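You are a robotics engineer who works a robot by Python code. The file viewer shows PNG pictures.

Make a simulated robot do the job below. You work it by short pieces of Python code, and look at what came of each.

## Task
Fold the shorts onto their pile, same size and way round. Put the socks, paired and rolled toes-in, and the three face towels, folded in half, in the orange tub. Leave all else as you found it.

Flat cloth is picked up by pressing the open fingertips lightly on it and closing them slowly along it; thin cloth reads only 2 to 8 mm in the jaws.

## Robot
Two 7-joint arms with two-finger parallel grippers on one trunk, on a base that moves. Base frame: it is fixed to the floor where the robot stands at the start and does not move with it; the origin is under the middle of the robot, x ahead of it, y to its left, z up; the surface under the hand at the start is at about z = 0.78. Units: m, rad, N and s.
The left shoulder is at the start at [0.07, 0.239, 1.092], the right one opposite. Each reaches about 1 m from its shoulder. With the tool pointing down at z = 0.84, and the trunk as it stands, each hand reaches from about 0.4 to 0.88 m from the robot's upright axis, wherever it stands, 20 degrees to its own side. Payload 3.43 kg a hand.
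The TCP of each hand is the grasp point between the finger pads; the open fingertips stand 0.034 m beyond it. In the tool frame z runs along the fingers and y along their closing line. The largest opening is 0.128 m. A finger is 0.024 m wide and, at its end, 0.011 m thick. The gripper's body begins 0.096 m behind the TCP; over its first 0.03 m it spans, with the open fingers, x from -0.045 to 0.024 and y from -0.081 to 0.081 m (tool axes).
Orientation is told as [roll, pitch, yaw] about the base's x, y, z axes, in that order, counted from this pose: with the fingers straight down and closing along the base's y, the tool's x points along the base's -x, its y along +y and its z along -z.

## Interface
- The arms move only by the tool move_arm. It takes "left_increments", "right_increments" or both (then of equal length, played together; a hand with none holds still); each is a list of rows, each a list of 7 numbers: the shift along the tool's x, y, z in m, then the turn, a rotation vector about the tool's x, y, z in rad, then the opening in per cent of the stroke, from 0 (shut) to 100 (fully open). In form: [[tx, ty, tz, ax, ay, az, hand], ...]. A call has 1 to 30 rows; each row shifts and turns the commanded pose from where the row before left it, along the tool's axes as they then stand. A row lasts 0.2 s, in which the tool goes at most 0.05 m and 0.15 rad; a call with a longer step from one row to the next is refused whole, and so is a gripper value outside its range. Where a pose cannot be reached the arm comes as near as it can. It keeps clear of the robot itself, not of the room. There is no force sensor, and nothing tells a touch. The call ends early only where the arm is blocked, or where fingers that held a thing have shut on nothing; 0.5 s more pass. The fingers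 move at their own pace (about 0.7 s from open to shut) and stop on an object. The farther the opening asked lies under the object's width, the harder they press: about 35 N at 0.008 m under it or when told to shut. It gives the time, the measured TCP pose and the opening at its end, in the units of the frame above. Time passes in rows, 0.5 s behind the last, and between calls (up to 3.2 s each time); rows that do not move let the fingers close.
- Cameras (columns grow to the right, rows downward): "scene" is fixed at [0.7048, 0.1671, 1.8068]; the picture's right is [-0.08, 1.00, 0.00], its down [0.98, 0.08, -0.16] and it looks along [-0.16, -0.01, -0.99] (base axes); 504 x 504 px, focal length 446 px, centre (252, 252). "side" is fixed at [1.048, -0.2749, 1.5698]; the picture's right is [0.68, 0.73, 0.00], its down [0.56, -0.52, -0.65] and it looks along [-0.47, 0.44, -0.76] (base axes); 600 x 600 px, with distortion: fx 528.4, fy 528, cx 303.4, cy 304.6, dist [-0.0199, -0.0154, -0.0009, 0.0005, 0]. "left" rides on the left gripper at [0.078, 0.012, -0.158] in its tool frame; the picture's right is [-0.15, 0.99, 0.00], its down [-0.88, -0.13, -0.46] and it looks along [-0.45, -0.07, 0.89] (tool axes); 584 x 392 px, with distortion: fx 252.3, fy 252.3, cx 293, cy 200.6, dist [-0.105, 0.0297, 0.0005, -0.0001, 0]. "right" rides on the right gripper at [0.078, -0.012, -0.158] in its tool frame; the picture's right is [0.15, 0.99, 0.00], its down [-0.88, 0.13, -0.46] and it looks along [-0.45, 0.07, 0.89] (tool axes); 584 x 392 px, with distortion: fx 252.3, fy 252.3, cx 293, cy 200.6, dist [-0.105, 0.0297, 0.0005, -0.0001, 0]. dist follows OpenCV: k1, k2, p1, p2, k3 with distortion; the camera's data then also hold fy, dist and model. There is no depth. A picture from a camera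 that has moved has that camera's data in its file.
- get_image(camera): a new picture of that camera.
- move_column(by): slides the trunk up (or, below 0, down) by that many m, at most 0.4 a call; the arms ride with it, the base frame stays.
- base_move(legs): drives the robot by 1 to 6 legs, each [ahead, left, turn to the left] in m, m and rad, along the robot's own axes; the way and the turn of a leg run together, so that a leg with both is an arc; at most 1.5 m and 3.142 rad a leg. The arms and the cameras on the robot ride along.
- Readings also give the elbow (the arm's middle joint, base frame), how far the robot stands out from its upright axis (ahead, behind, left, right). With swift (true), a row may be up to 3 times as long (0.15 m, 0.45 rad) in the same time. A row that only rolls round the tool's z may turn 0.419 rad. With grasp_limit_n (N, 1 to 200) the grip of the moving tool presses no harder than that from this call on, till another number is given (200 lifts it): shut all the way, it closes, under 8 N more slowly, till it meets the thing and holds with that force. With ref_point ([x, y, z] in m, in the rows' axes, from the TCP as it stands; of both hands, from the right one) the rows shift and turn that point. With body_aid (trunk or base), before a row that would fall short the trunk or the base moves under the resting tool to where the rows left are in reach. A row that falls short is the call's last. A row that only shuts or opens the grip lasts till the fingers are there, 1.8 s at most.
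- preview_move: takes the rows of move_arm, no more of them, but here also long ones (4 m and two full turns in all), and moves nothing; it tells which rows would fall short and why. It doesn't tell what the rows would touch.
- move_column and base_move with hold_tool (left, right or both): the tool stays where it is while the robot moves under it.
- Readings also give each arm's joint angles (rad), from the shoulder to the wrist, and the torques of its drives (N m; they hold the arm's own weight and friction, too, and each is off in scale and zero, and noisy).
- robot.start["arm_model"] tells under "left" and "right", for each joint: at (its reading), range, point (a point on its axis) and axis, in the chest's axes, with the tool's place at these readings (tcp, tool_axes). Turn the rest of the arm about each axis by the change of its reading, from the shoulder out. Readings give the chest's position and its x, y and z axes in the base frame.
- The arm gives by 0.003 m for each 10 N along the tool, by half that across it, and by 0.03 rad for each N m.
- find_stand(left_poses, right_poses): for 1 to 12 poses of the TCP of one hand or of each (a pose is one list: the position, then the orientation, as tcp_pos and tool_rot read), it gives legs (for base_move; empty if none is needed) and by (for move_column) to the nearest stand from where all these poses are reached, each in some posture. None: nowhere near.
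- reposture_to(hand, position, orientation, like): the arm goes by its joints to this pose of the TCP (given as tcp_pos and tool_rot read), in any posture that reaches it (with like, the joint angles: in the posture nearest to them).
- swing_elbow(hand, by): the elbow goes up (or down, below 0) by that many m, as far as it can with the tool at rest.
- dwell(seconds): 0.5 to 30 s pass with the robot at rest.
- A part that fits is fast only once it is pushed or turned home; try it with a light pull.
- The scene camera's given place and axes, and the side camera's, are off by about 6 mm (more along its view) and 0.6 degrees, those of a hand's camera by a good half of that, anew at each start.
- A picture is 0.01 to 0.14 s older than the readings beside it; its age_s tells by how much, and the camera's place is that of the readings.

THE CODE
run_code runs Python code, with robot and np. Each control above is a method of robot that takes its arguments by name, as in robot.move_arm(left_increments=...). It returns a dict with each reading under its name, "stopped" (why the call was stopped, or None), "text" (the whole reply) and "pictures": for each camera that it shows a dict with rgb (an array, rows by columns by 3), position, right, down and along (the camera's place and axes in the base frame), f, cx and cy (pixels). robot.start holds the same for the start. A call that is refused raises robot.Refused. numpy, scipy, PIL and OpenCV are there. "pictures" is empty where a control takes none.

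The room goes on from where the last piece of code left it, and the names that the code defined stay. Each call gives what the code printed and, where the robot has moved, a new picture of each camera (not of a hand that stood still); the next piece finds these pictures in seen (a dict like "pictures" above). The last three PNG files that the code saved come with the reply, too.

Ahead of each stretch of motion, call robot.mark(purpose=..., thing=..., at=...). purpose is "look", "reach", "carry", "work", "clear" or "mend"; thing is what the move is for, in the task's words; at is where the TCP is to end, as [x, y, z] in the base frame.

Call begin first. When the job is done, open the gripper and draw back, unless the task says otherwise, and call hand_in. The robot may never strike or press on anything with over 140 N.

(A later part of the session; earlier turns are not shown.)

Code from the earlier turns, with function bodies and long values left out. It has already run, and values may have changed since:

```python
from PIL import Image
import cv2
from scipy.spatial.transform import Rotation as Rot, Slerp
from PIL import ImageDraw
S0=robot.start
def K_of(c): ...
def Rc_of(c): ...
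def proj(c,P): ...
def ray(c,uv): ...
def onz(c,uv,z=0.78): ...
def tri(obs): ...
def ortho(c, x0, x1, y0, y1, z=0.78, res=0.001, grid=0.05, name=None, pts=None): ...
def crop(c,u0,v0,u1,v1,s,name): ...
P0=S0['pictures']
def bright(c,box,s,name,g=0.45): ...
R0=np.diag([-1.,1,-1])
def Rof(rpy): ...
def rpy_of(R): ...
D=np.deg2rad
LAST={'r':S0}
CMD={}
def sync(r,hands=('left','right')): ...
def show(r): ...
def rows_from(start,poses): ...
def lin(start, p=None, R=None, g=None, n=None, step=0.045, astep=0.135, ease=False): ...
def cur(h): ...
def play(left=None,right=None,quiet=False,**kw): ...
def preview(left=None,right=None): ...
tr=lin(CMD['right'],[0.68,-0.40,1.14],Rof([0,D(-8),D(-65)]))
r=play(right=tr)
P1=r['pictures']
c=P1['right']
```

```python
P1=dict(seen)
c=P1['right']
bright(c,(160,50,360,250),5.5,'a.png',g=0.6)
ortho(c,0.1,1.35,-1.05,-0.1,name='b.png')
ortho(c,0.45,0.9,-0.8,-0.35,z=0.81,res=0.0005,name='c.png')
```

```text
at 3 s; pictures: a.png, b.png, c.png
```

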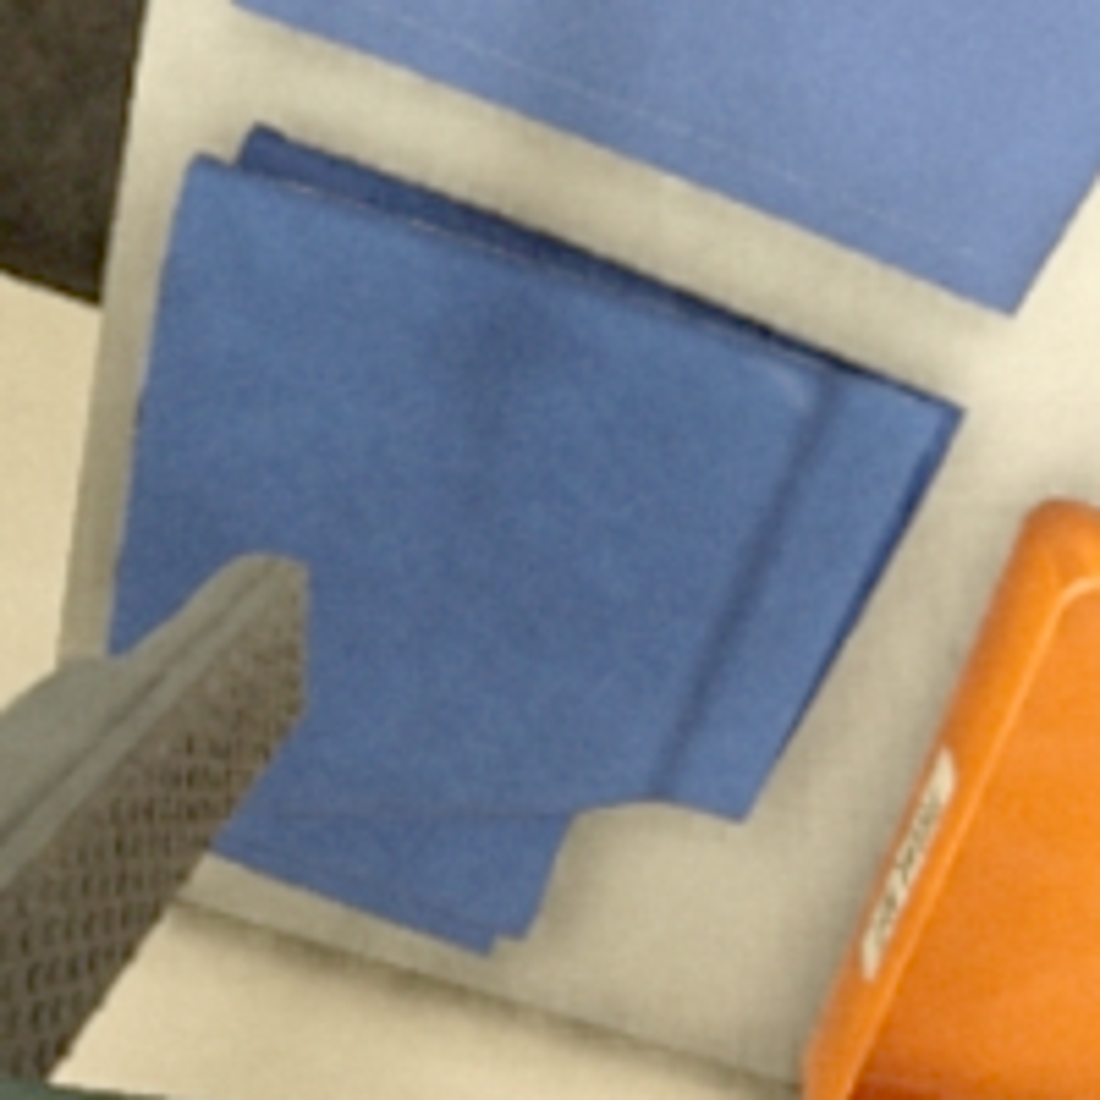

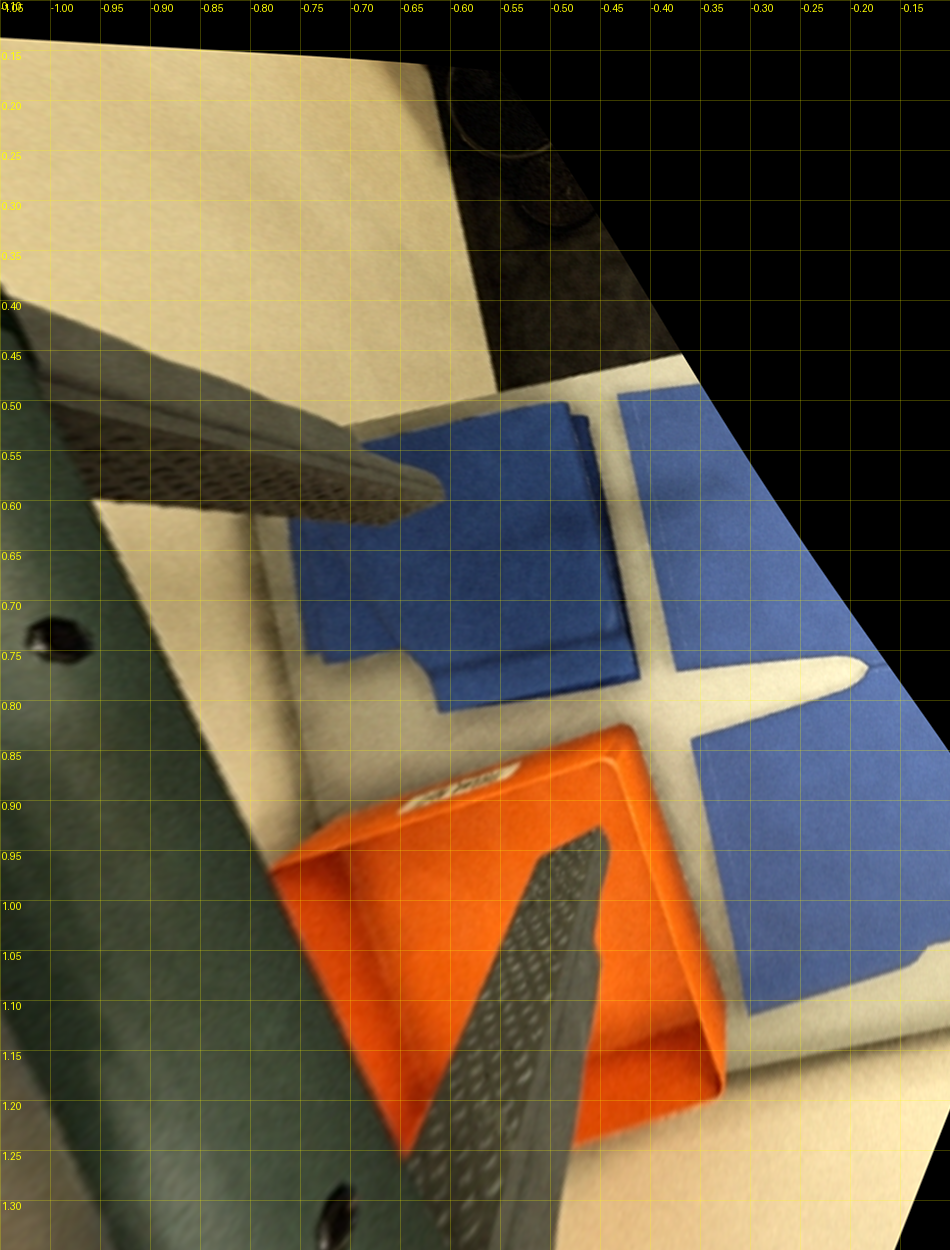

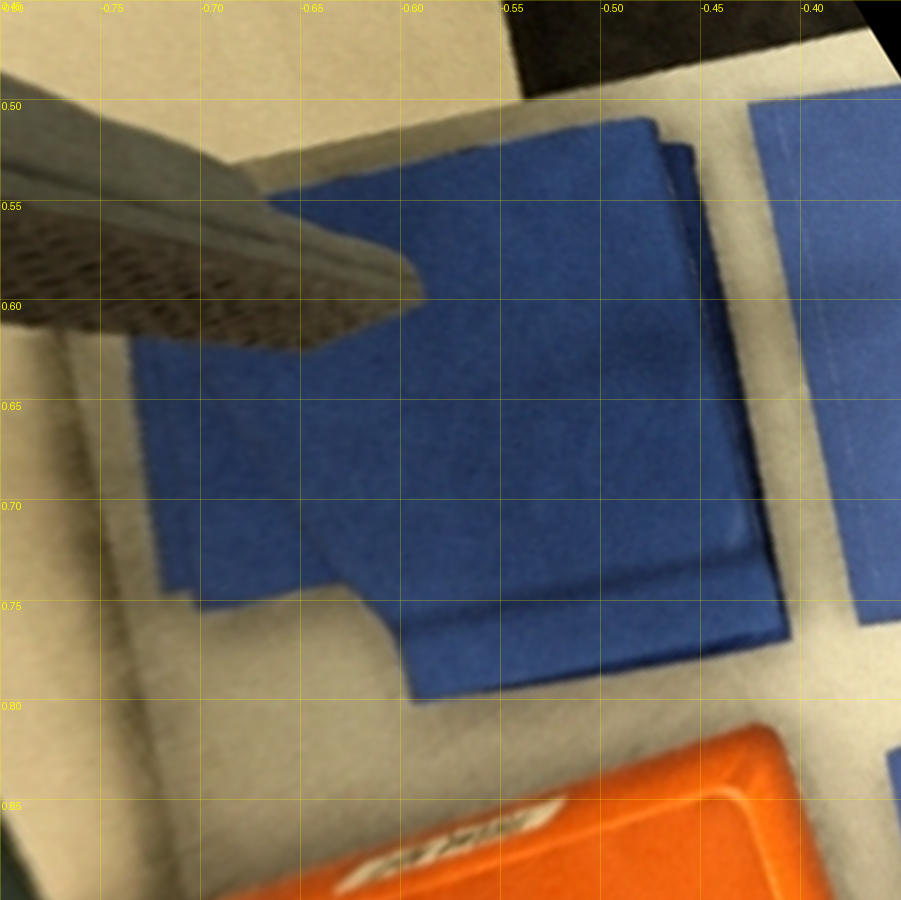

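```python
from scipy import ndimage as ndi
from scipy.optimize import least_squares
def score(rgb,kind):
    a=rgb.astype(np.float32); r,g,b=a[...,0],a[...,1],a[...,2]
    if kind=='red': return (r-g)/(r+g+20)
    if kind=='blue': return (b-r)/(b+r+20)
def mask_up(c,kind,s=4):
    a=cv2.resize(c['rgb'],None,fx=s,fy=s,interpolation=cv2.INTER_CUBIC)
    sc=cv2.GaussianBlur(score(a,kind),(0,0),s*0.5)
    th={'red':0.27,'blue':0.06}[kind]
    m=sc>th
    m=ndi.binary_opening(m,iterations=4); m=ndi.binary_fill_holes(m)
    lab,n=ndi.label(m); sz=ndi.sum(m,lab,range(1,n+1))
    return np.isin(lab,1+np.where(sz>600*s*s)[0])
IM={'scene':P1['scene'],'side':P1['side'],'right0':P0['right'],'right1':P1['right'],'left0':P0['left']}
MK={}
for k,c in IM.items():
    for kind in ('red','blue'):
        MK[k,kind]=mask_up(c,kind)
tiles=[]
for k,c in IM.items():
    a=cv2.resize(c['rgb'],None,fx=4,fy=4).copy()
    for kind in ('red','blue'):
        cs,_=cv2.findContours(MK[k,kind].astype(np.uint8),cv2.RETR_EXTERNAL,cv2.CHAIN_APPROX_NONE)
        cv2.drawContours(a,cs,-1,(0,255,0),4)
    tiles.append(cv2.resize(a,(600,500),interpolation=cv2.INTER_AREA))
tiles.append(np.zeros_like(tiles[0]))
Image.fromarray(np.vstack([np.hstack(tiles[:3]),np.hstack(tiles[3:])])).save('a.png')
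# fingertip overlays
def tips(p,R,w):
    out=[]
    for s in (-1,1):
        for x in (-0.012,0.012):
            for y in (0,0.011):
                out.append(p+R@np.array([x,s*(w/2+y),0.034]))
    return np.array(out)
def overlay(c,P,box,s,name=None,g=0.7):
    a=(255*(c['rgb']/255.)**g).astype(np.uint8)
    im=Image.fromarray(a).crop(box); im=im.resize((int(im.width*s),int(im.height*s)),Image.BICUBIC); d=ImageDraw.Draw(im)
    if P is not None:
      for u,v in proj(c,P):
        x,y=(u+0.5-box[0])*s,(v+0.5-box[1])*s; d.ellipse([x-2,y-2,x+2,y+2],fill=(0,255,255))
    if name: im.save(name)
    return im
TP=np.vstack([tips(np.array(S0[h+'_tcp_pos']),Rof(S0[h+'_tool_rot']),0.128) for h in ('left','right')])
ims=[overlay(P0['side'],TP,(160,220,290,320),6),overlay(P0['side'],TP,(300,90,430,190),6),overlay(P0['scene'],TP,(350,130,480,230),6),overlay(P0['scene'],TP,(120,180,250,280),6)]
Image.fromarray(np.vstack([np.hstack(ims[:2]),np.hstack(ims[2:])])).save('b.png')
ims=[overlay(P0['left'],TP[:8],(170,130,430,230),5),overlay(P0['right'],TP[8:],(170,130,430,230),5)]
Image.fromarray(np.vstack(ims)).save('c.png')
```

```text
at 3 s; pictures: a.png, b.png, c.png
```

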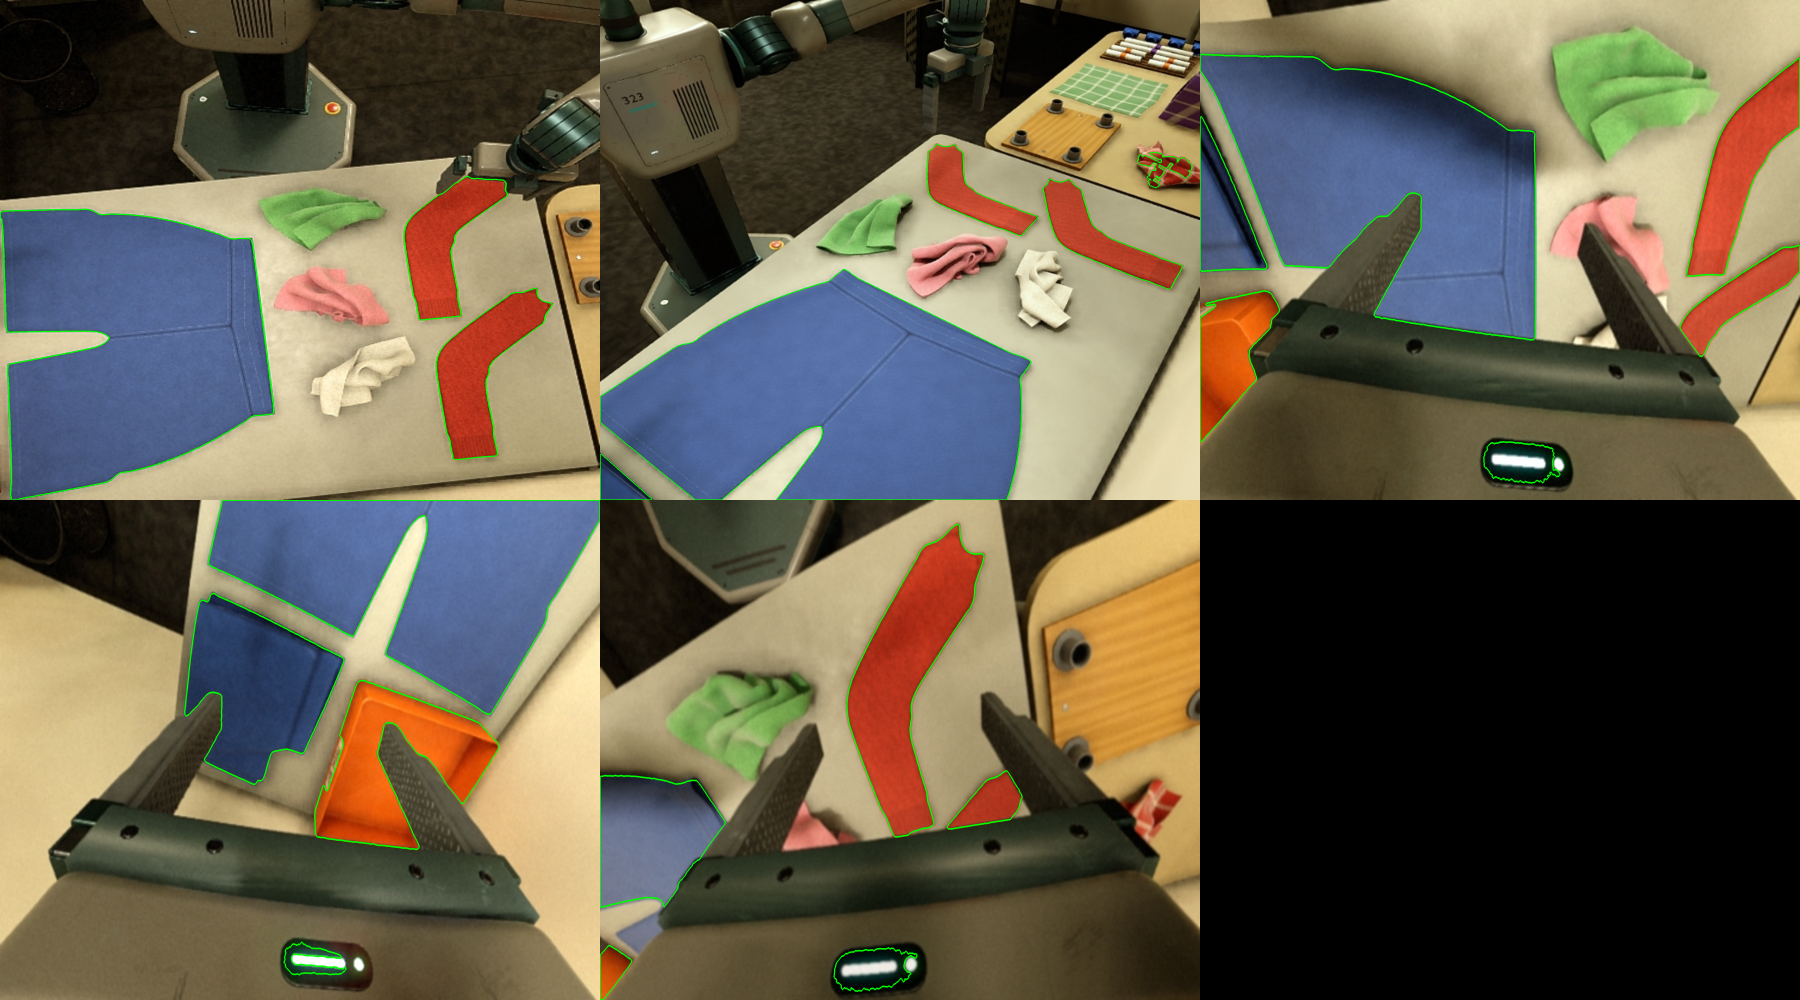

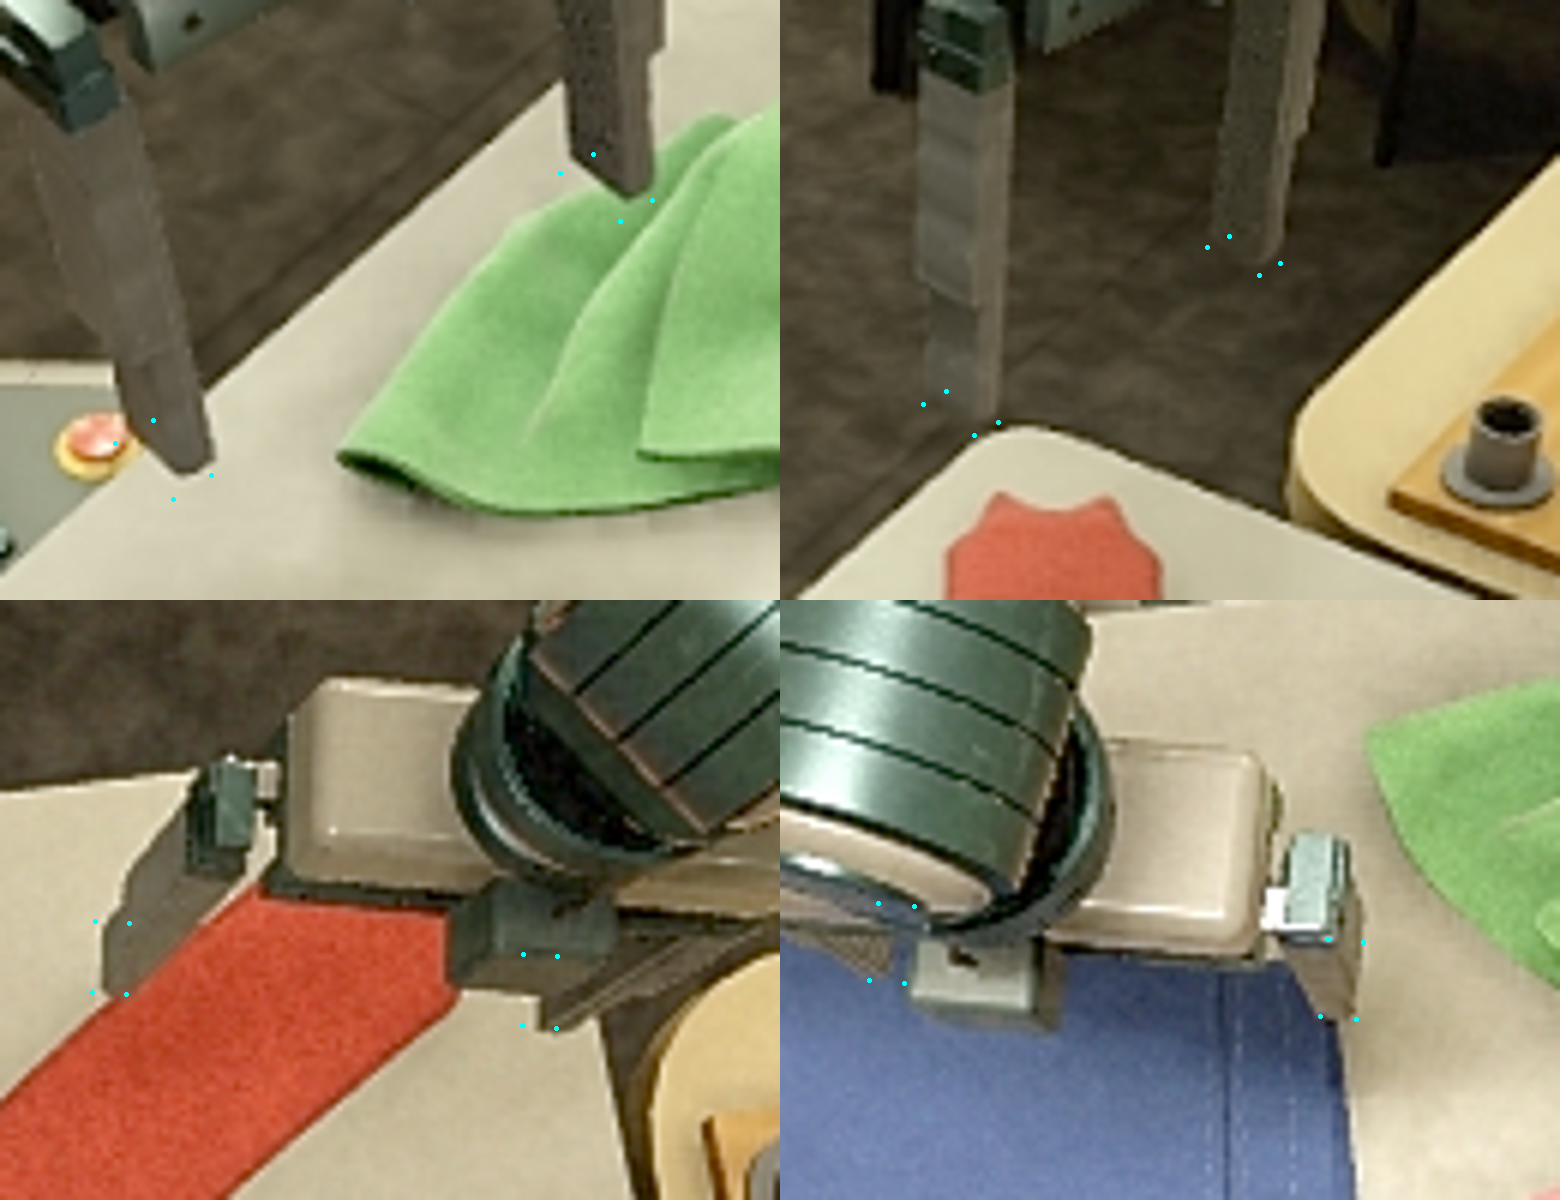

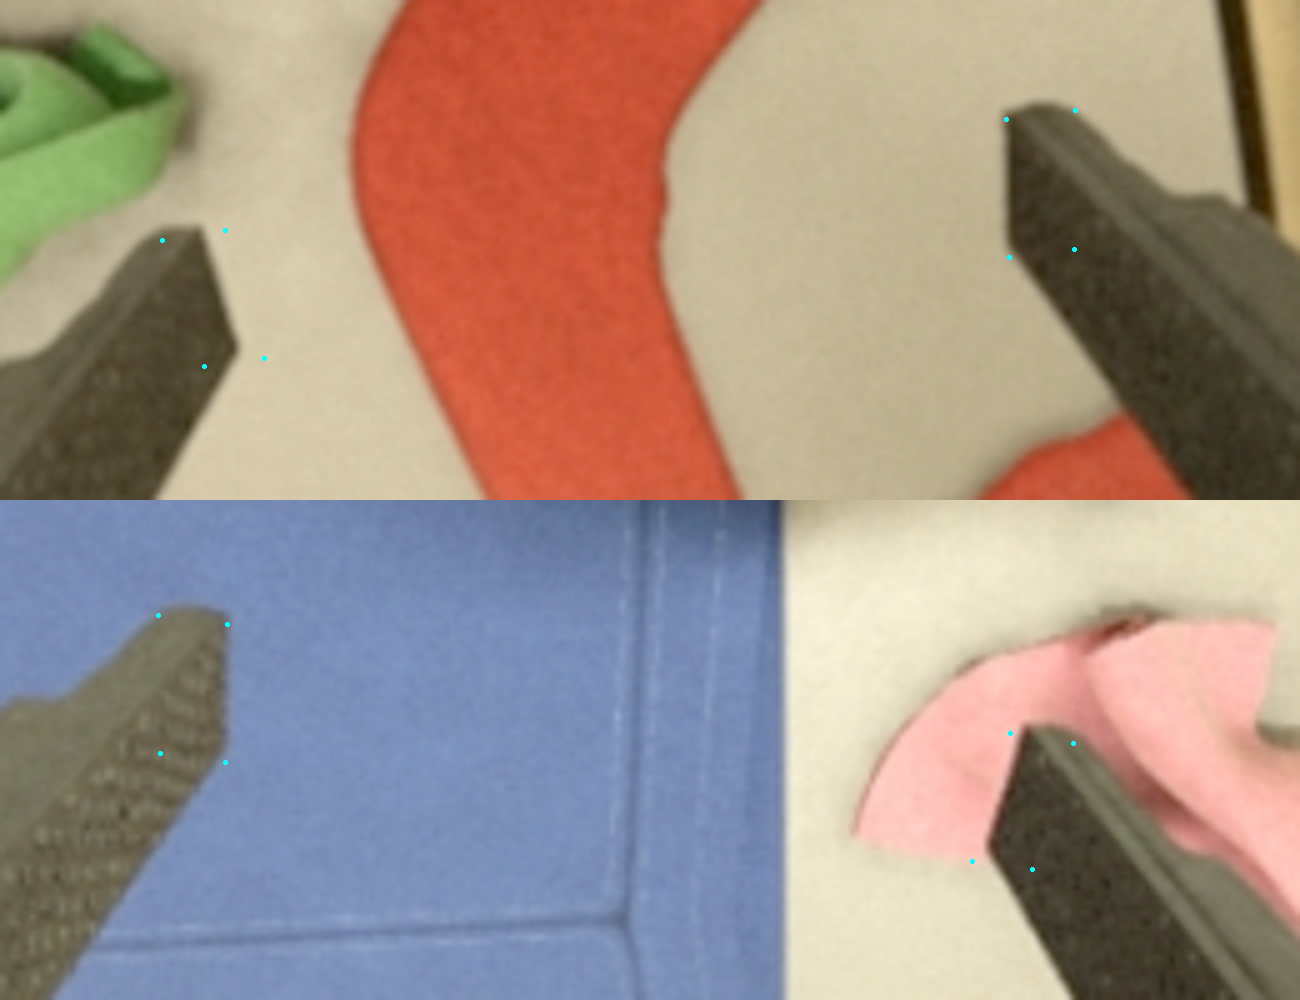

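```python
def corr(c,d):
    c=dict(c); R=Rc_of(c)
    c['position']=np.array(c['position'])+R.T@d[:3]
    R2=Rot.from_rotvec(d[3:]).as_matrix()@R
    c['right'],c['down'],c['along']=R2
    return c
SDF={}
for key,m in MK.items():
    SDF[key]=((ndi.distance_transform_edt(~m)-ndi.distance_transform_edt(m))/4).astype(np.float32)
def cpts(k,kind,step=12):
    cs,_=cv2.findContours(MK[k,kind].astype(np.uint8),cv2.RETR_EXTERNAL,cv2.CHAIN_APPROX_NONE)
    p=np.vstack([c[::step,0] for c in cs]).astype(float)
    p=(p+0.5)/4-0.5; H,W=IM[k]['rgb'].shape[:2]
    return p[(p[:,0]>3)&(p[:,1]>3)&(p[:,0]<W-4)&(p[:,1]<H-4)]
def samp(key,uv): 
    q=(uv+0.5)*4-0.5
    return ndi.map_coordinates(SDF[key],[q[:,1],q[:,0]],order=1,mode='constant',cval=50)
camof={'scene':0,'side':1,'right0':2,'right1':2,'left0':3}
pairs=[]
for a in ['side','right0','right1','left0']:
    for b in ['scene']+(['side'] if a!='side' else []):
        for kind in ('red','blue'):
            p=cpts(a,kind); W=onz(IM[a],p,0.785)
            ok=(W[:,1]>-0.445+0.2*(W[:,0]-0.49))&(W[:,1]<0.66)
            d=samp((b,kind),proj(IM[b],W)); ok&=np.abs(d)<5.5
            if ok.sum()>10: pairs.append((a,b,kind,p[ok]))
TPr=TP[8:].mean(0,keepdims=True);TPl=TP[:8].mean(0,keepdims=True)
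fobs=[(1,P0['side'],TPr,(1.3,-3.3)),(1,P0['side'],TPl,(0.8,-1.7)),(0,P0['scene'],TPl,(1.2,0.3)),(0,P0['scene'],TPr,(0,-0.5)),(3,P0['left'],TPl,(-2.4,-1.5)),(2,P0['right'],TPr,(1.5,-2.1))]
sig=np.array([[.004,.004,.008]+[D(.4)]*3]*2+[[.0025]*3+[D(.25)]*3]*2)
def res(x):
    d=x[:24].reshape(4,6); z=x[24]; out=[]
    for a,b,kind,p in pairs:
        W=onz(corr(IM[a],d[camof[a]]),p,z); e=samp((b,kind),proj(corr(IM[b],d[camof[b]]),W))
        out.append(np.arctan(e/1.0)*0.6)
    for i,c,P,o in fobs:
        out.append((proj(corr(c,d[i]),P)-proj(c,P)-o).ravel()/0.8)
    out.append((d/sig).ravel()); out.append([(z-0.783)/0.006])
    return np.concatenate(out)
x0=np.r_[np.zeros(24),0.783]
sol=least_squares(res,x0,x_scale=0.005,diff_step=None,jac=lambda x:np.stack([(res(x+e*3e-4)-res(x-e*3e-4))/6e-4 for e in np.eye(25)],1))
dd=sol.x[:24].reshape(4,6); print(np.round(dd[:,:3]*1000,1),np.round(np.rad2deg(dd[:,3:]),2),sol.x[24])
print(np.sqrt(np.diag(np.linalg.inv(sol.jac.T@sol.jac)))[24])
for a,b,kind,p in pairs:
    e=samp((b,kind),proj(corr(IM[b],dd[camof[b]]),onz(corr(IM[a],dd[camof[a]]),p,sol.x[24]))); print(a,b,kind,len(p),np.median(np.abs(e)).round(2))
CAL={'scene':dd[0],'side':dd[1],'right':dd[2],'left':dd[3]}
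def cam(name,src=None): return corr((src or seen)[name],CAL[name])
def snap(name):
    r=robot.get_image(camera=name); return corr(r['pictures'][name],CAL[name])
e=onz(cam('scene',P1),[(0,201),(380,159)],0.78); print(e, np.rad2deg(np.arctan2(e[0,0]-e[1,0],e[1,1]-e[0,1])))
```

```text
[[-1.5  2.4 12.3]
 [-4.8  3.5 -4.4]
 [-1.4  0.7 -0.2]
 [ 1.2  0.6  1.9]] [[-0.22 -0.15  0.37]
 [ 0.04 -0.2   0.05]
 [ 0.32 -0.24 -0.24]
 [ 0.16 -0.11 -0.52]] 0.7835341897939877
0.0006739465991340838
side scene red 214 0.36
side scene blue 253 0.3
right0 scene red 119 0.39
right0 scene blue 228 0.25
right0 side red 166 0.29
right0 side blue 194 0.37
right1 scene blue 150 0.21
right1 side blue 110 0.37
left0 scene red 187 0.45
left0 scene blue 60 0.48
left0 side red 221 0.38
left0 side blue 48 0.73
[[ 0.47065727 -0.44299764  0.78      ]
 [ 0.28953214  0.43982052  0.78      ]] 11.594306819745428
at 3 s; pictures: none, as the robot has not moved
```

```python
TH=D(11.6); RT=Rot.from_euler('z',TH).as_matrix()
def B(u,v,z): return RT@np.array([u,v,z],float)      # table -> base
def T(p): return np.array(p,float)@RT                # base -> table
def RO(yaw=0,pitch=0,roll=0): return RT@Rof([D(roll),D(pitch),D(yaw)])
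def tcam(c):
    c=dict(c)
    for k in ('position','right','down','along'): c[k]=T(c[k])
    return c
def omap(c,u0,u1,v0,v1,z=0.783,res=0.001,name='a.png',pts=None,grid=0.05,g=None):
    c=tcam(c)
    if g: c['rgb']=(255*(c['rgb']/255.)**g).astype(np.uint8)
    return ortho(c,u0,u1,v0,v1,z=z,res=res,name=name,pts=pts,grid=grid)
def at(c,uv,z=0.783): return T(onz(c,uv,z)).round(4)
omap(cam('scene',P1),0.3,1.15,-0.65,0.6,name='a.png')
omap(cam('right',P1),0.3,1.15,-1.0,-0.3,res=0.0008,name='b.png')
omap(cam('right',P1),0.35,0.75,-0.92,-0.5,z=0.81,res=0.0004,name='c.png',g=0.6)
# pile corner heights
print(T(tri([(cam('right',P0),(60,207)),(cam('right',P1),(160+925/5.5-.5,50+408/5.5-.5))])[0]))
print(T(tri([(cam('right',P0),(66,210)),(cam('right',P1),(160+963/5.5-.5,50+410/5.5-.5))])[0]))
print('tub rim corner',T(tri([(cam('right',P0),(54,238)),(cam('right',P1),(160+1070/5.5-.5,50+588/5.5-.5))])[0]))
```

```text
[ 0.66981093 -0.56377582  0.78783777]
[ 0.68248631 -0.5611536   0.7815207 ]
tub rim corner [ 0.74320197 -0.60498272  0.79706008]
at 3 s; pictures: a.png, b.png, c.png
```

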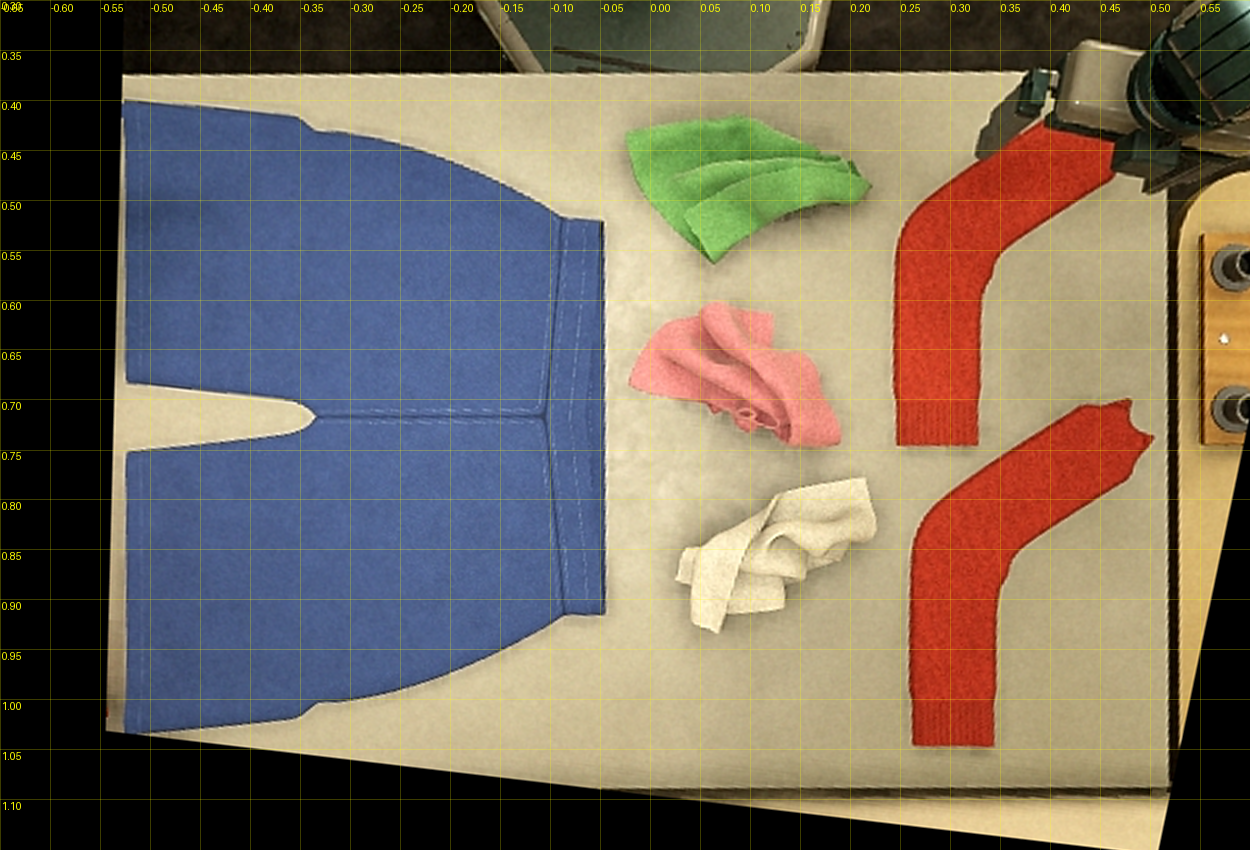

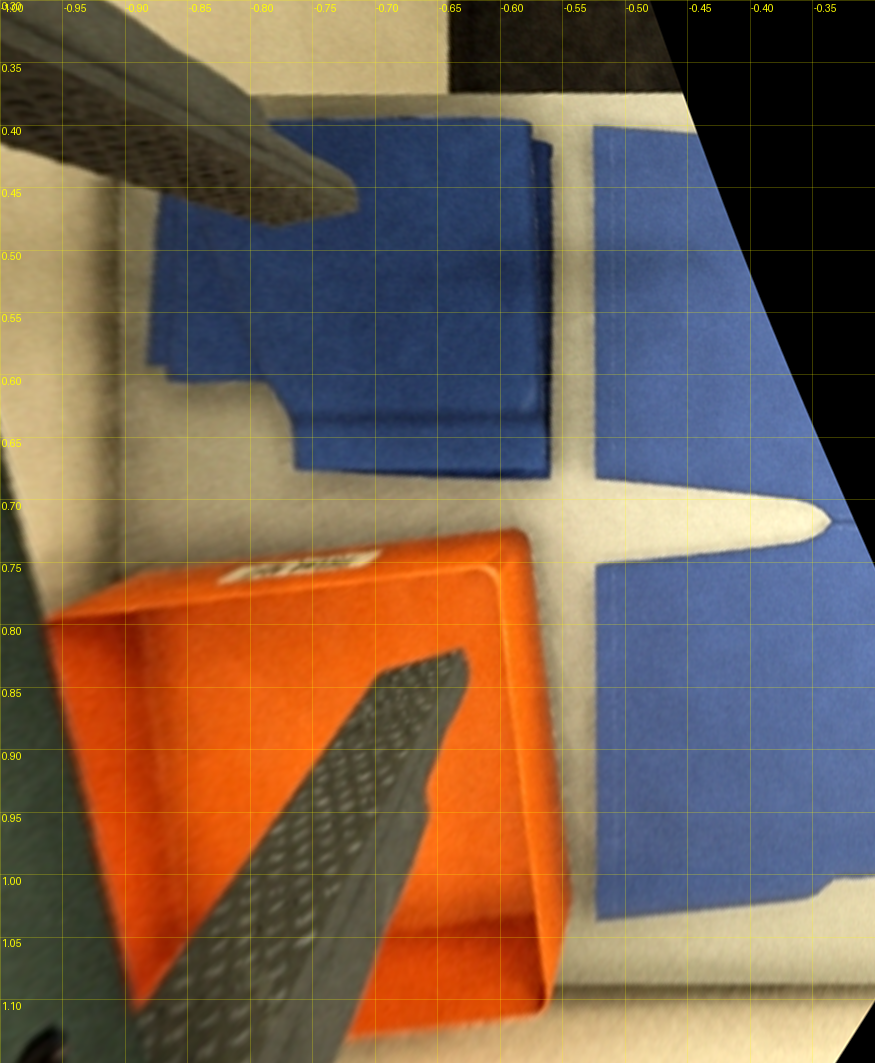

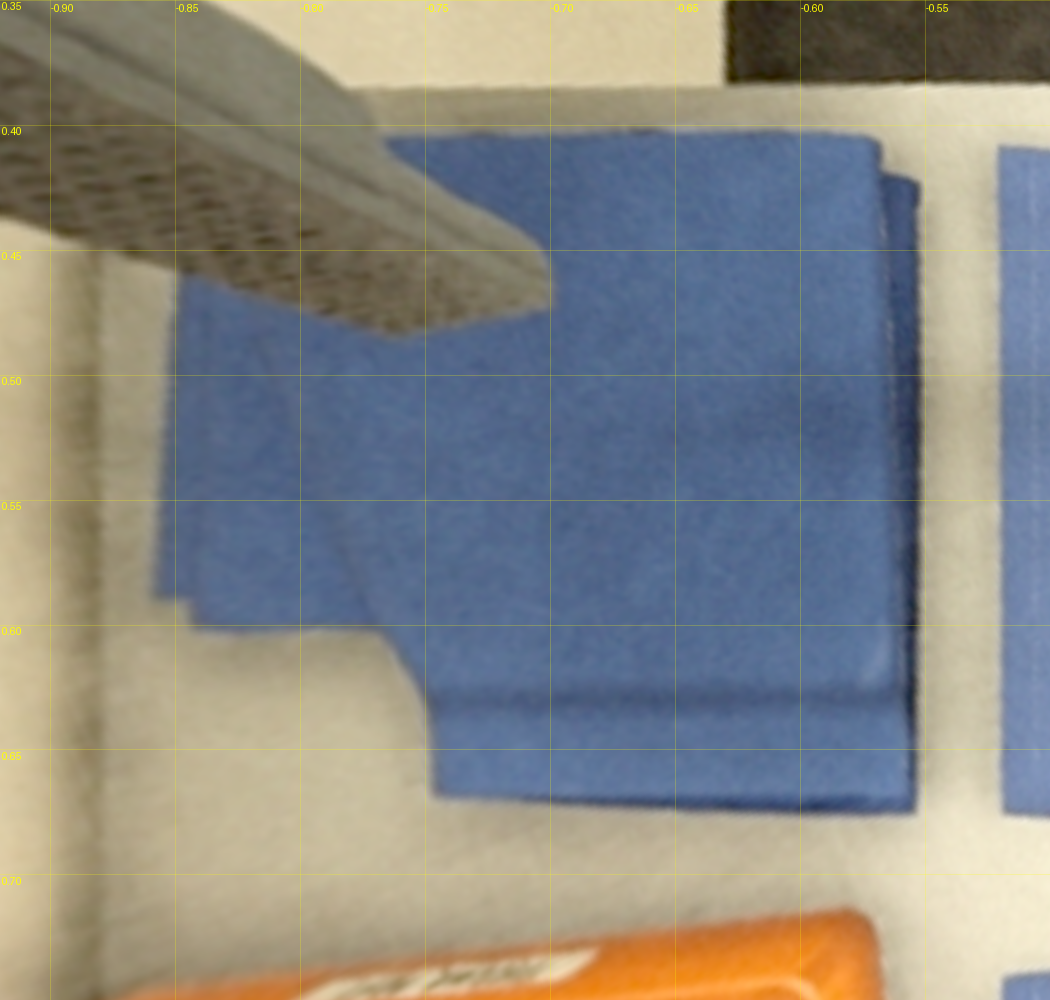

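```python
AM={h:{k:np.array(v,float) for k,v in S0['arm_model'][h].items() if k!='slides'} for h in ('left','right')}
def fk(h,q):
    m=AM[h]; R=np.eye(3); t=np.zeros(3); pts=[]; axs=[]
    for i in range(7):
        p=R@m['point'][i]+t; a=R@m['axis'][i]; a/=np.linalg.norm(a); pts.append(p); axs.append(a)
        Q=Rot.from_rotvec(a*(q[i]-m['at'][i])).as_matrix(); R=Q@R; t=Q@(t-p)+p
    return R@m['tcp']+t, R@m['tool_axes'].T, np.array(pts), np.array(axs)
def chest_of(r): return np.array(r['chest position']),np.array(r['chest axes']).T
r=LAST['r']; cp,cR=chest_of(r)
for h in ('left','right'):
    p,R,pts,_=fk(h,r[h+'_joint angles']); print(h,cp+cR@p,r[h+'_tcp_pos'],np.rad2deg(rpy_of(cR@R)),cp+cR@pts[3])
def chest_at(u,v,hd,z=1.091):
    R=RT@Rot.from_euler('z',D(hd)).as_matrix(); return B(u,v,z)+R@np.array([0.008,0.002,0]),R
def ik(h,chest,p,R,q0,it=60):
    cp,cR=chest; p=cR.T@(p-cp); R=cR.T@R; q=np.array(q0,float); lo,hi=AM[h]['range'].T
    for _ in range(it):
        pp,RR,pts,axs=fk(h,q); e=np.r_[p-pp,0.3*Rot.from_matrix(R@RR.T).as_rotvec()]
        if np.linalg.norm(e)<3e-4: break
        J=np.vstack([np.cross(axs,pp-pts).T,0.3*axs.T])
        w=np.ones(7)
        for k in range(2):
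            dq=w*(J.T@np.linalg.solve((J*w)@J.T+1e-4*np.eye(6),e))
            w[((q+dq)<lo+0.03)&(dq<0)|((q+dq)>hi-0.03)&(dq>0)]=1e-3
        dq*=min(1,0.3/np.abs(dq).max()); q=np.clip(q+dq,lo+0.02,hi-0.02)
    return q,np.linalg.norm(e),T(cp+(cR@pts.T).T)
def sim(h,chest,poses,q0=None,every=4,pr=True):
    q=np.array(LAST['r'][h+'_joint angles'] if q0 is None else q0); worst=0
    for i,(p,R,g) in enumerate(poses):
        q,e,pts=ik(h,chest,p,R,q); worst=max(worst,e)
        if pr and (i%every==every-1 or i==len(poses)-1): print(h,i,'tcp',T(p).round(2),'err',round(e,4),'q',q.round(2),'elb',pts[3].round(2),'wr',pts[5].round(2))
    return q,worst
def TOOL(yaw,lean=0,tilt=0):
    # yaw in table frame (0: closing along v, camera towards the robot); lean: fingers point forward (about closing axis); tilt: about tool's width axis
    return RT@Rot.from_euler('ZYX',[D(yaw),D(-lean),D(tilt)]).as_matrix()@R0
def tipP(u,v,z,R): return B(u,v,z)-R[:,2]*0.034      # TCP for fingertip-centre position
Rr=TOOL(-90); Rl=TOOL(-90)
for nm,Rr,Rl in [('vertical',TOOL(-90),TOOL(-90)),('diag',TOOL(-120,-20),TOOL(-60,20))]:
    fs=robot.find_stand(left_poses=[[*tipP(0.89,-0.08,0.78,Rl),*rpy_of(Rl)]],right_poses=[[*tipP(1.0,-0.495,0.78,Rr),*rpy_of(Rr)]])
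    print(nm,fs['text'])
print('chest bottom',tri([(cam('scene',P1),(163,32)),(cam('side',P1),(54.5,182.5))]))
print(T([*S0['robot x, y, heading'][:2],0]))
```

```text
left [0.42573103 0.43929542 1.0026214 ] [0.4297, 0.4409, 1.0003] [ 0.11659802  0.01666621 -0.04638997] [0.16676963 0.64762038 1.17807378]
right [ 0.67523433 -0.4031699   1.14124272] [0.6793, -0.401, 1.14] [ 6.11346673e-02 -7.79137790e+00 -6.49135253e+01] [ 0.36270624 -0.49641495  1.27408451]
vertical legs: [[0.375, 0.0, 0.0], [0.0, 0.0, 0.262]]
by: 0.0
diag legs: [[0.375, -0.075, 0.0]]
by: 0.0
chest bottom (array([ 0.12983873, -0.06468916,  0.9629377 ]), [0.0006, 0.0006])
[-0.00483035 -0.00115226  0.        ]
at 3 s; pictures: scene, side
```

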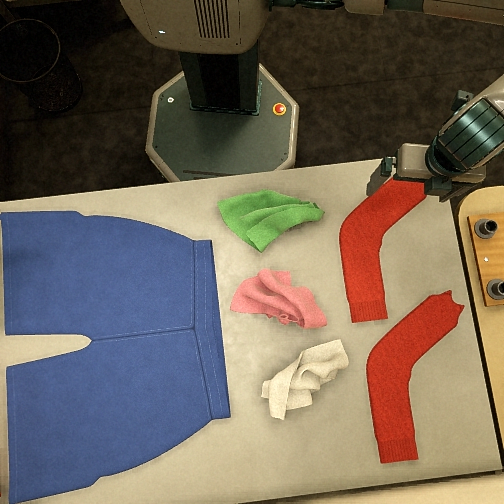

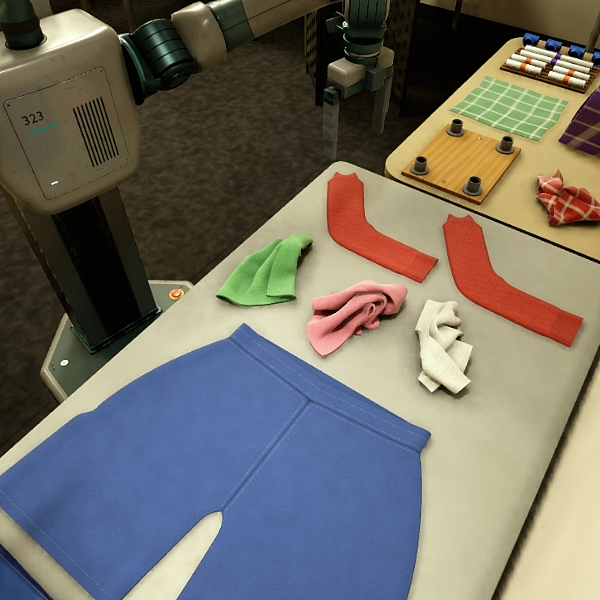

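```python
def path_between(a,b,n=8): return lin(a,b[0],b[1],b[2],n=n)
for (bu,bv,hd) in [(0.18,-0.2,8),(0.22,-0.2,8),(0.25,-0.2,5),(0.25,-0.2,0)]:
    ch=chest_at(bu,bv,hd)
    print('base',bu,bv,hd)
    for h,(u,v),yaws in (('right',(1.0,-0.495),[(-90,0),(-115,-15),(-130,-20)]),('left',(0.89,-0.08),[(-90,0),(90,0),(-65,15)])):
        for yaw,ln in yaws:
            R=TOOL(yaw,ln); q0=np.array(LAST['r'][h+'_joint angles'])
            p0,Rs,_,_=fk(h,q0); st=(ch[0]+ch[1]@p0,ch[1]@Rs,100)
            tr=path_between(st,(tipP(u,v,0.78,R),R,40),12)
            q,w=sim(h,ch,tr,pr=False); q,e,pts=ik(h,ch,*tr[-1][:2],q)
            print('  ',h,yaw,ln,'err',round(e,4),q.round(2),'elb',pts[3].round(2),'wr',pts[5].round(2))
```

```text
base 0.18 -0.2 8
   right -90 0 err 0.0 [ 1.64  0.61 -1.9   0.9  -1.35  1.38 -1.17] elb [ 0.68 -0.59  1.11] wr [ 1.   -0.5   1.05]
   right -115 -15 err 0.0 [ 1.62  0.77 -1.85  1.04 -1.23  1.2  -0.8 ] elb [ 0.65 -0.65  1.1 ] wr [ 0.97 -0.56  1.04]
   right -130 -20 err 0.0 [ 1.63  0.85 -1.87  1.2  -1.28  1.04 -0.47] elb [ 0.63 -0.68  1.1 ] wr [ 0.94 -0.57  1.03]
   left -90 0 err 0.0001 [ 1.68  0.13 -1.93  1.13  1.83 -1.31 -0.77] elb [0.64 0.13 1.13] wr [ 0.89 -0.08  1.05]
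   left 90 0 err 0.0001 [ 1.78  0.09 -2.14  1.13  2.03 -1.18  2.32] elb [0.64 0.12 1.16] wr [ 0.89 -0.08  1.05]
   left -65 15 err 0.0 [ 1.67  0.31 -1.91  1.33  1.84 -1.05 -0.33] elb [0.62 0.2  1.13] wr [ 0.86 -0.02  1.04]
base 0.22 -0.2 8
   right -90 0 err 0.0 [ 1.68  0.72 -1.92  1.16 -1.38  1.35 -1.03] elb [ 0.7  -0.64  1.12] wr [ 1.   -0.5   1.05]
   right -115 -15 err 0.0 [ 1.65  0.87 -1.88  1.26 -1.28  1.15 -0.68] elb [ 0.67 -0.69  1.11] wr [ 0.97 -0.56  1.04]
   right -130 -20 err 0.0 [ 1.67  0.94 -1.9   1.39 -1.35  1.01 -0.36] elb [ 0.65 -0.71  1.11] wr [ 0.94 -0.57  1.03]
   left -90 0 err 0.0 [ 1.71  0.2  -1.95  1.33  1.8  -1.27 -0.64] elb [0.67 0.16 1.14] wr [ 0.89 -0.08  1.05]
   left 90 0 err 0.0 [ 1.82  0.15 -2.15  1.33  1.98 -1.13  2.45] elb [0.67 0.14 1.18] wr [ 0.89 -0.08  1.05]
   left -65 15 err 0.0 [ 1.71  0.37 -1.94  1.51  1.78 -1.01 -0.2 ] elb [0.65 0.23 1.14] wr [ 0.86 -0.02  1.04]
base 0.25 -0.2 5
   right -90 0 err 0.0 [ 1.69  0.7  -1.92  1.26 -1.4   1.34 -0.97] elb [ 0.71 -0.66  1.12] wr [ 1.   -0.5   1.05]
   right -115 -15 err 0.0 [ 1.66  0.85 -1.88  1.35 -1.3   1.14 -0.62] elb [ 0.67 -0.71  1.11] wr [ 0.97 -0.56  1.04]
   right -130 -20 err 0.0 [ 1.67  0.92 -1.9   1.47 -1.38  1.   -0.3 ] elb [ 0.65 -0.73  1.11] wr [ 0.94 -0.57  1.03]
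   left -90 0 err 0.0 [ 1.75  0.31 -1.97  1.52  1.77 -1.24 -0.51] elb [0.7  0.18 1.15] wr [ 0.89 -0.08  1.05]
   left 90 0 err 0.0 [ 1.86  0.25 -2.17  1.52  1.92 -1.09  2.58] elb [0.7  0.16 1.2 ] wr [ 0.89 -0.08  1.05]
   left -65 15 err 0.0 [ 1.74  0.47 -1.98  1.68  1.72 -0.97 -0.08] elb [0.68 0.25 1.15] wr [ 0.86 -0.02  1.04]
base 0.25 -0.2 0
   right -90 0 err 0.0 [ 1.66  0.56 -1.9   1.15 -1.38  1.35 -1.02] elb [ 0.7  -0.64  1.12] wr [ 1.   -0.5   1.05]
   right -115 -15 err 0.0 [ 1.64  0.71 -1.86  1.26 -1.28  1.15 -0.66] elb [ 0.67 -0.7   1.11] wr [ 0.97 -0.56  1.04]
   right -130 -20 err 0.0 [ 1.65  0.78 -1.88  1.39 -1.35  1.01 -0.33] elb [ 0.65 -0.72  1.11] wr [ 0.94 -0.57  1.03]
   left -90 0 err 0.0 [ 1.77  0.43 -2.01  1.61  1.75 -1.22 -0.46] elb [0.72 0.19 1.16] wr [ 0.89 -0.08  1.05]
   left 90 0 err 0.0 [ 1.88  0.37 -2.19  1.61  1.88 -1.08  2.64] elb [0.72 0.17 1.2 ] wr [ 0.89 -0.08  1.05]
   left -65 15 err 0.0 [ 1.77  0.59 -2.02  1.76  1.69 -0.95 -0.02] elb [0.69 0.25 1.15] wr [ 0.86 -0.02  1.04]
at 3 s; pictures: none, as the robot has not moved
```

```python
def base_now():
    x,y,hd=LAST['r']['robot x, y, heading']; t=T([x,y,0]); return t[0],t[1],np.rad2deg(hd-TH)
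def leg_to(u,v,hd):
    x,y,h0=LAST['r']['robot x, y, heading']; g=B(u,v,0); th=D(hd)+TH-h0
    d=Rot.from_euler('z',-h0).as_matrix()[:2,:2]@(g[:2]-[x,y])
    if abs(th)>1e-4:
        V=np.array([[np.sin(th),-(1-np.cos(th))],[1-np.cos(th),np.sin(th)]])/th; d=np.linalg.solve(V,d)
    return [float(d[0]),float(d[1]),float(th)]
def drive(u,v,hd,**kw):
    r=robot.base_move(legs=[leg_to(u,v,hd)],**kw); LAST['r']=r; sync(r)
    print('base',np.round(base_now(),3),'stopped',r['stopped'])
    if r['stopped']: print(r['text'])
    return r
def tshow(r=None):
    r=r or LAST['r']
    print('t',r['time'],'stopped',r['stopped'],'base',np.round(base_now(),3),'chest z',r['chest position'][2])
    for h in ('left','right'):
        R=Rof(r[h+'_tool_rot']); p=np.array(r[h+'_tcp_pos'])
        e=np.rad2deg(Rot.from_matrix(RT.T@R@R0.T).as_euler('ZYX'))*[1,-1,1]
        print(' ',h,'tip',T(p+R[:,2]*0.034).round(4),'ylt',e.round(1),'w',r[h+'_gripper_width'],'err mm',(T(p-CMD[h]['p'])*1000).round(1),'q',np.round(r[h+'_joint angles'],2),'elb',T(r[h+'_elbow']).round(2),'tq',r[h+'_joint torques'][:4])
show=tshow
def G(w): return w/0.128*100
def pose(u,v,z,yaw,lean=0,tilt=0,w=0.05):
    R=TOOL(yaw,lean,tilt); return (tipP(u,v,z,R),R,G(w))
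def smooth(start,ways,n=None,step=0.042,astep=0.125,ease=True):
    # flowing path through waypoints (pchip in position, slerp in orientation), eased at the ends
    from scipy.interpolate import PchipInterpolator
    W=[start]+list(ways); Ps=np.array([w[0] for w in W]); Rs=Rot.from_matrix([w[1] for w in W]); gs=np.array([w[2] for w in W])
    d=np.maximum(np.linalg.norm(np.diff(Ps,axis=0),axis=1)/step,(Rs[:-1].inv()*Rs[1:]).magnitude()/astep)+1e-3
    s=np.r_[0,np.cumsum(d)]; fp=PchipInterpolator(s,Ps); fr=Slerp(s,Rs)
    m=n or int(np.ceil(s[-1]*(1.15 if ease else 1)))
    while True:
        t=np.arange(1,m+1)/m
        if ease:
            w=np.minimum(1,np.minimum(np.arange(m)+1.2,m-np.arange(m)-0.2)/2.2) if m>3 else np.ones(m); t=np.cumsum(w)/w.sum()
        t=np.clip(t*s[-1],0,s[-1])
        out=[(fp(x),fr(x).as_matrix(),float(np.interp(x,s,gs))) for x in t]
        rows=np.array(rows_from({'p':start[0],'R':start[1]},out))
        if np.linalg.norm(rows[:,:3],axis=1).max()<0.0495 and np.linalg.norm(rows[:,3:6],axis=1).max()<0.148: return out
        m+=1
def both(lw,rw,**kw):
    a=smooth(cur('left'),lw,**kw); b=smooth(cur('right'),rw,**kw); n=max(len(a),len(b)); kw['n']=n
    return smooth(cur('left'),lw,**kw),smooth(cur('right'),rw,**kw)
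robot.mark(purpose='reach',thing='the far leg of the shorts',at=list(map(float,B(1.0,-0.495,0.815))))
r=drive(0.18,-0.17,6); tshow()
L,Rr=both([pose(0.85,-0.03,0.90,-80,w=0.055),pose(0.885,-0.072,0.83,-90,w=0.046)],[pose(0.985,-0.497,0.90,-90,w=0.055),pose(0.997,-0.497,0.83,-90,w=0.046)])
print(len(L)); pr=preview(L,Rr)
ch=chest_of(LAST['r']); sim('right',ch,Rr); sim('left',ch,L);
```

```text
base [ 0.186 -0.17   6.276] stopped None
t 5.9 stopped None base [ 0.186 -0.17   6.276] chest z 1.091
  left tip [0.5641 0.3177 0.9665] ylt [ 6.2 -0.1 -0.1] w 0.1281 err mm [0. 0. 0.] q [ 2.43  1.33 -2.11  2.13  1.88 -1.72  0.77] elb [0.28 0.5  1.18] tq [10.39, -13.2, 8.89, -3.06]
  right tip [ 0.9061 -0.4958  1.1074] ylt [-58.7   8.    0.1] w 0.1281 err mm [0. 0. 0.] q [ 2.16  0.71 -1.84  1.21 -1.35  1.84 -1.56] elb [ 0.6  -0.62  1.27] tq [22.36, -5.85, 5.45, -2.67]
17
every row is in reach
right 3 tcp [ 0.93 -0.49  1.08] err 0.0 q [ 2.05  0.68 -1.86  1.12 -1.35  1.75 -1.46] elb [ 0.62 -0.61  1.25] wr [ 0.92 -0.47  1.32]
right 7 tcp [ 0.96 -0.5   1.01] err 0.0 q [ 1.94  0.66 -1.88  1.02 -1.34  1.66 -1.33] elb [ 0.64 -0.6   1.21] wr [ 0.96 -0.48  1.25]
right 11 tcp [ 0.98 -0.5   0.94] err 0.0 q [ 1.82  0.64 -1.88  0.93 -1.32  1.56 -1.22] elb [ 0.66 -0.59  1.17] wr [ 0.98 -0.5   1.18]
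right 15 tcp [ 1.   -0.5   0.87] err 0.0002 q [ 1.71  0.61 -1.89  0.87 -1.33  1.47 -1.23] elb [ 0.67 -0.58  1.13] wr [ 1.   -0.5   1.11]
right 16 tcp [ 1.   -0.5   0.86] err 0.0 q [ 1.7   0.61 -1.89  0.87 -1.33  1.46 -1.23] elb [ 0.67 -0.58  1.13] wr [ 1.  -0.5  1.1]
left 3 tcp [0.65 0.21 1.  ] err 0.0 q [ 2.25  0.98 -2.07  2.03  1.94 -1.49  0.54] elb [0.4  0.44 1.25] wr [0.65 0.21 1.23]
left 7 tcp [0.74 0.1  0.98] err 0.0 q [ 2.09  0.66 -1.98  1.81  1.95 -1.41  0.18] elb [0.52 0.35 1.26] wr [0.74 0.1  1.22]
left 11 tcp [0.82 0.01 0.95] err 0.0 q [ 1.94  0.4  -1.91  1.53  1.93 -1.41 -0.26] elb [0.59 0.26 1.23] wr [0.82 0.01 1.19]
left 15 tcp [ 0.88 -0.07  0.88] err 0.0 q [ 1.77  0.18 -1.89  1.22  1.86 -1.38 -0.67] elb [0.64 0.17 1.17] wr [ 0.88 -0.07  1.11]
left 16 tcp [ 0.89 -0.07  0.86] err 0.0003 q [ 1.75  0.16 -1.9   1.19  1.85 -1.37 -0.71] elb [0.65 0.16 1.16] wr [ 0.88 -0.07  1.1 ]
at 6 s; pictures: scene, right, left, side
```

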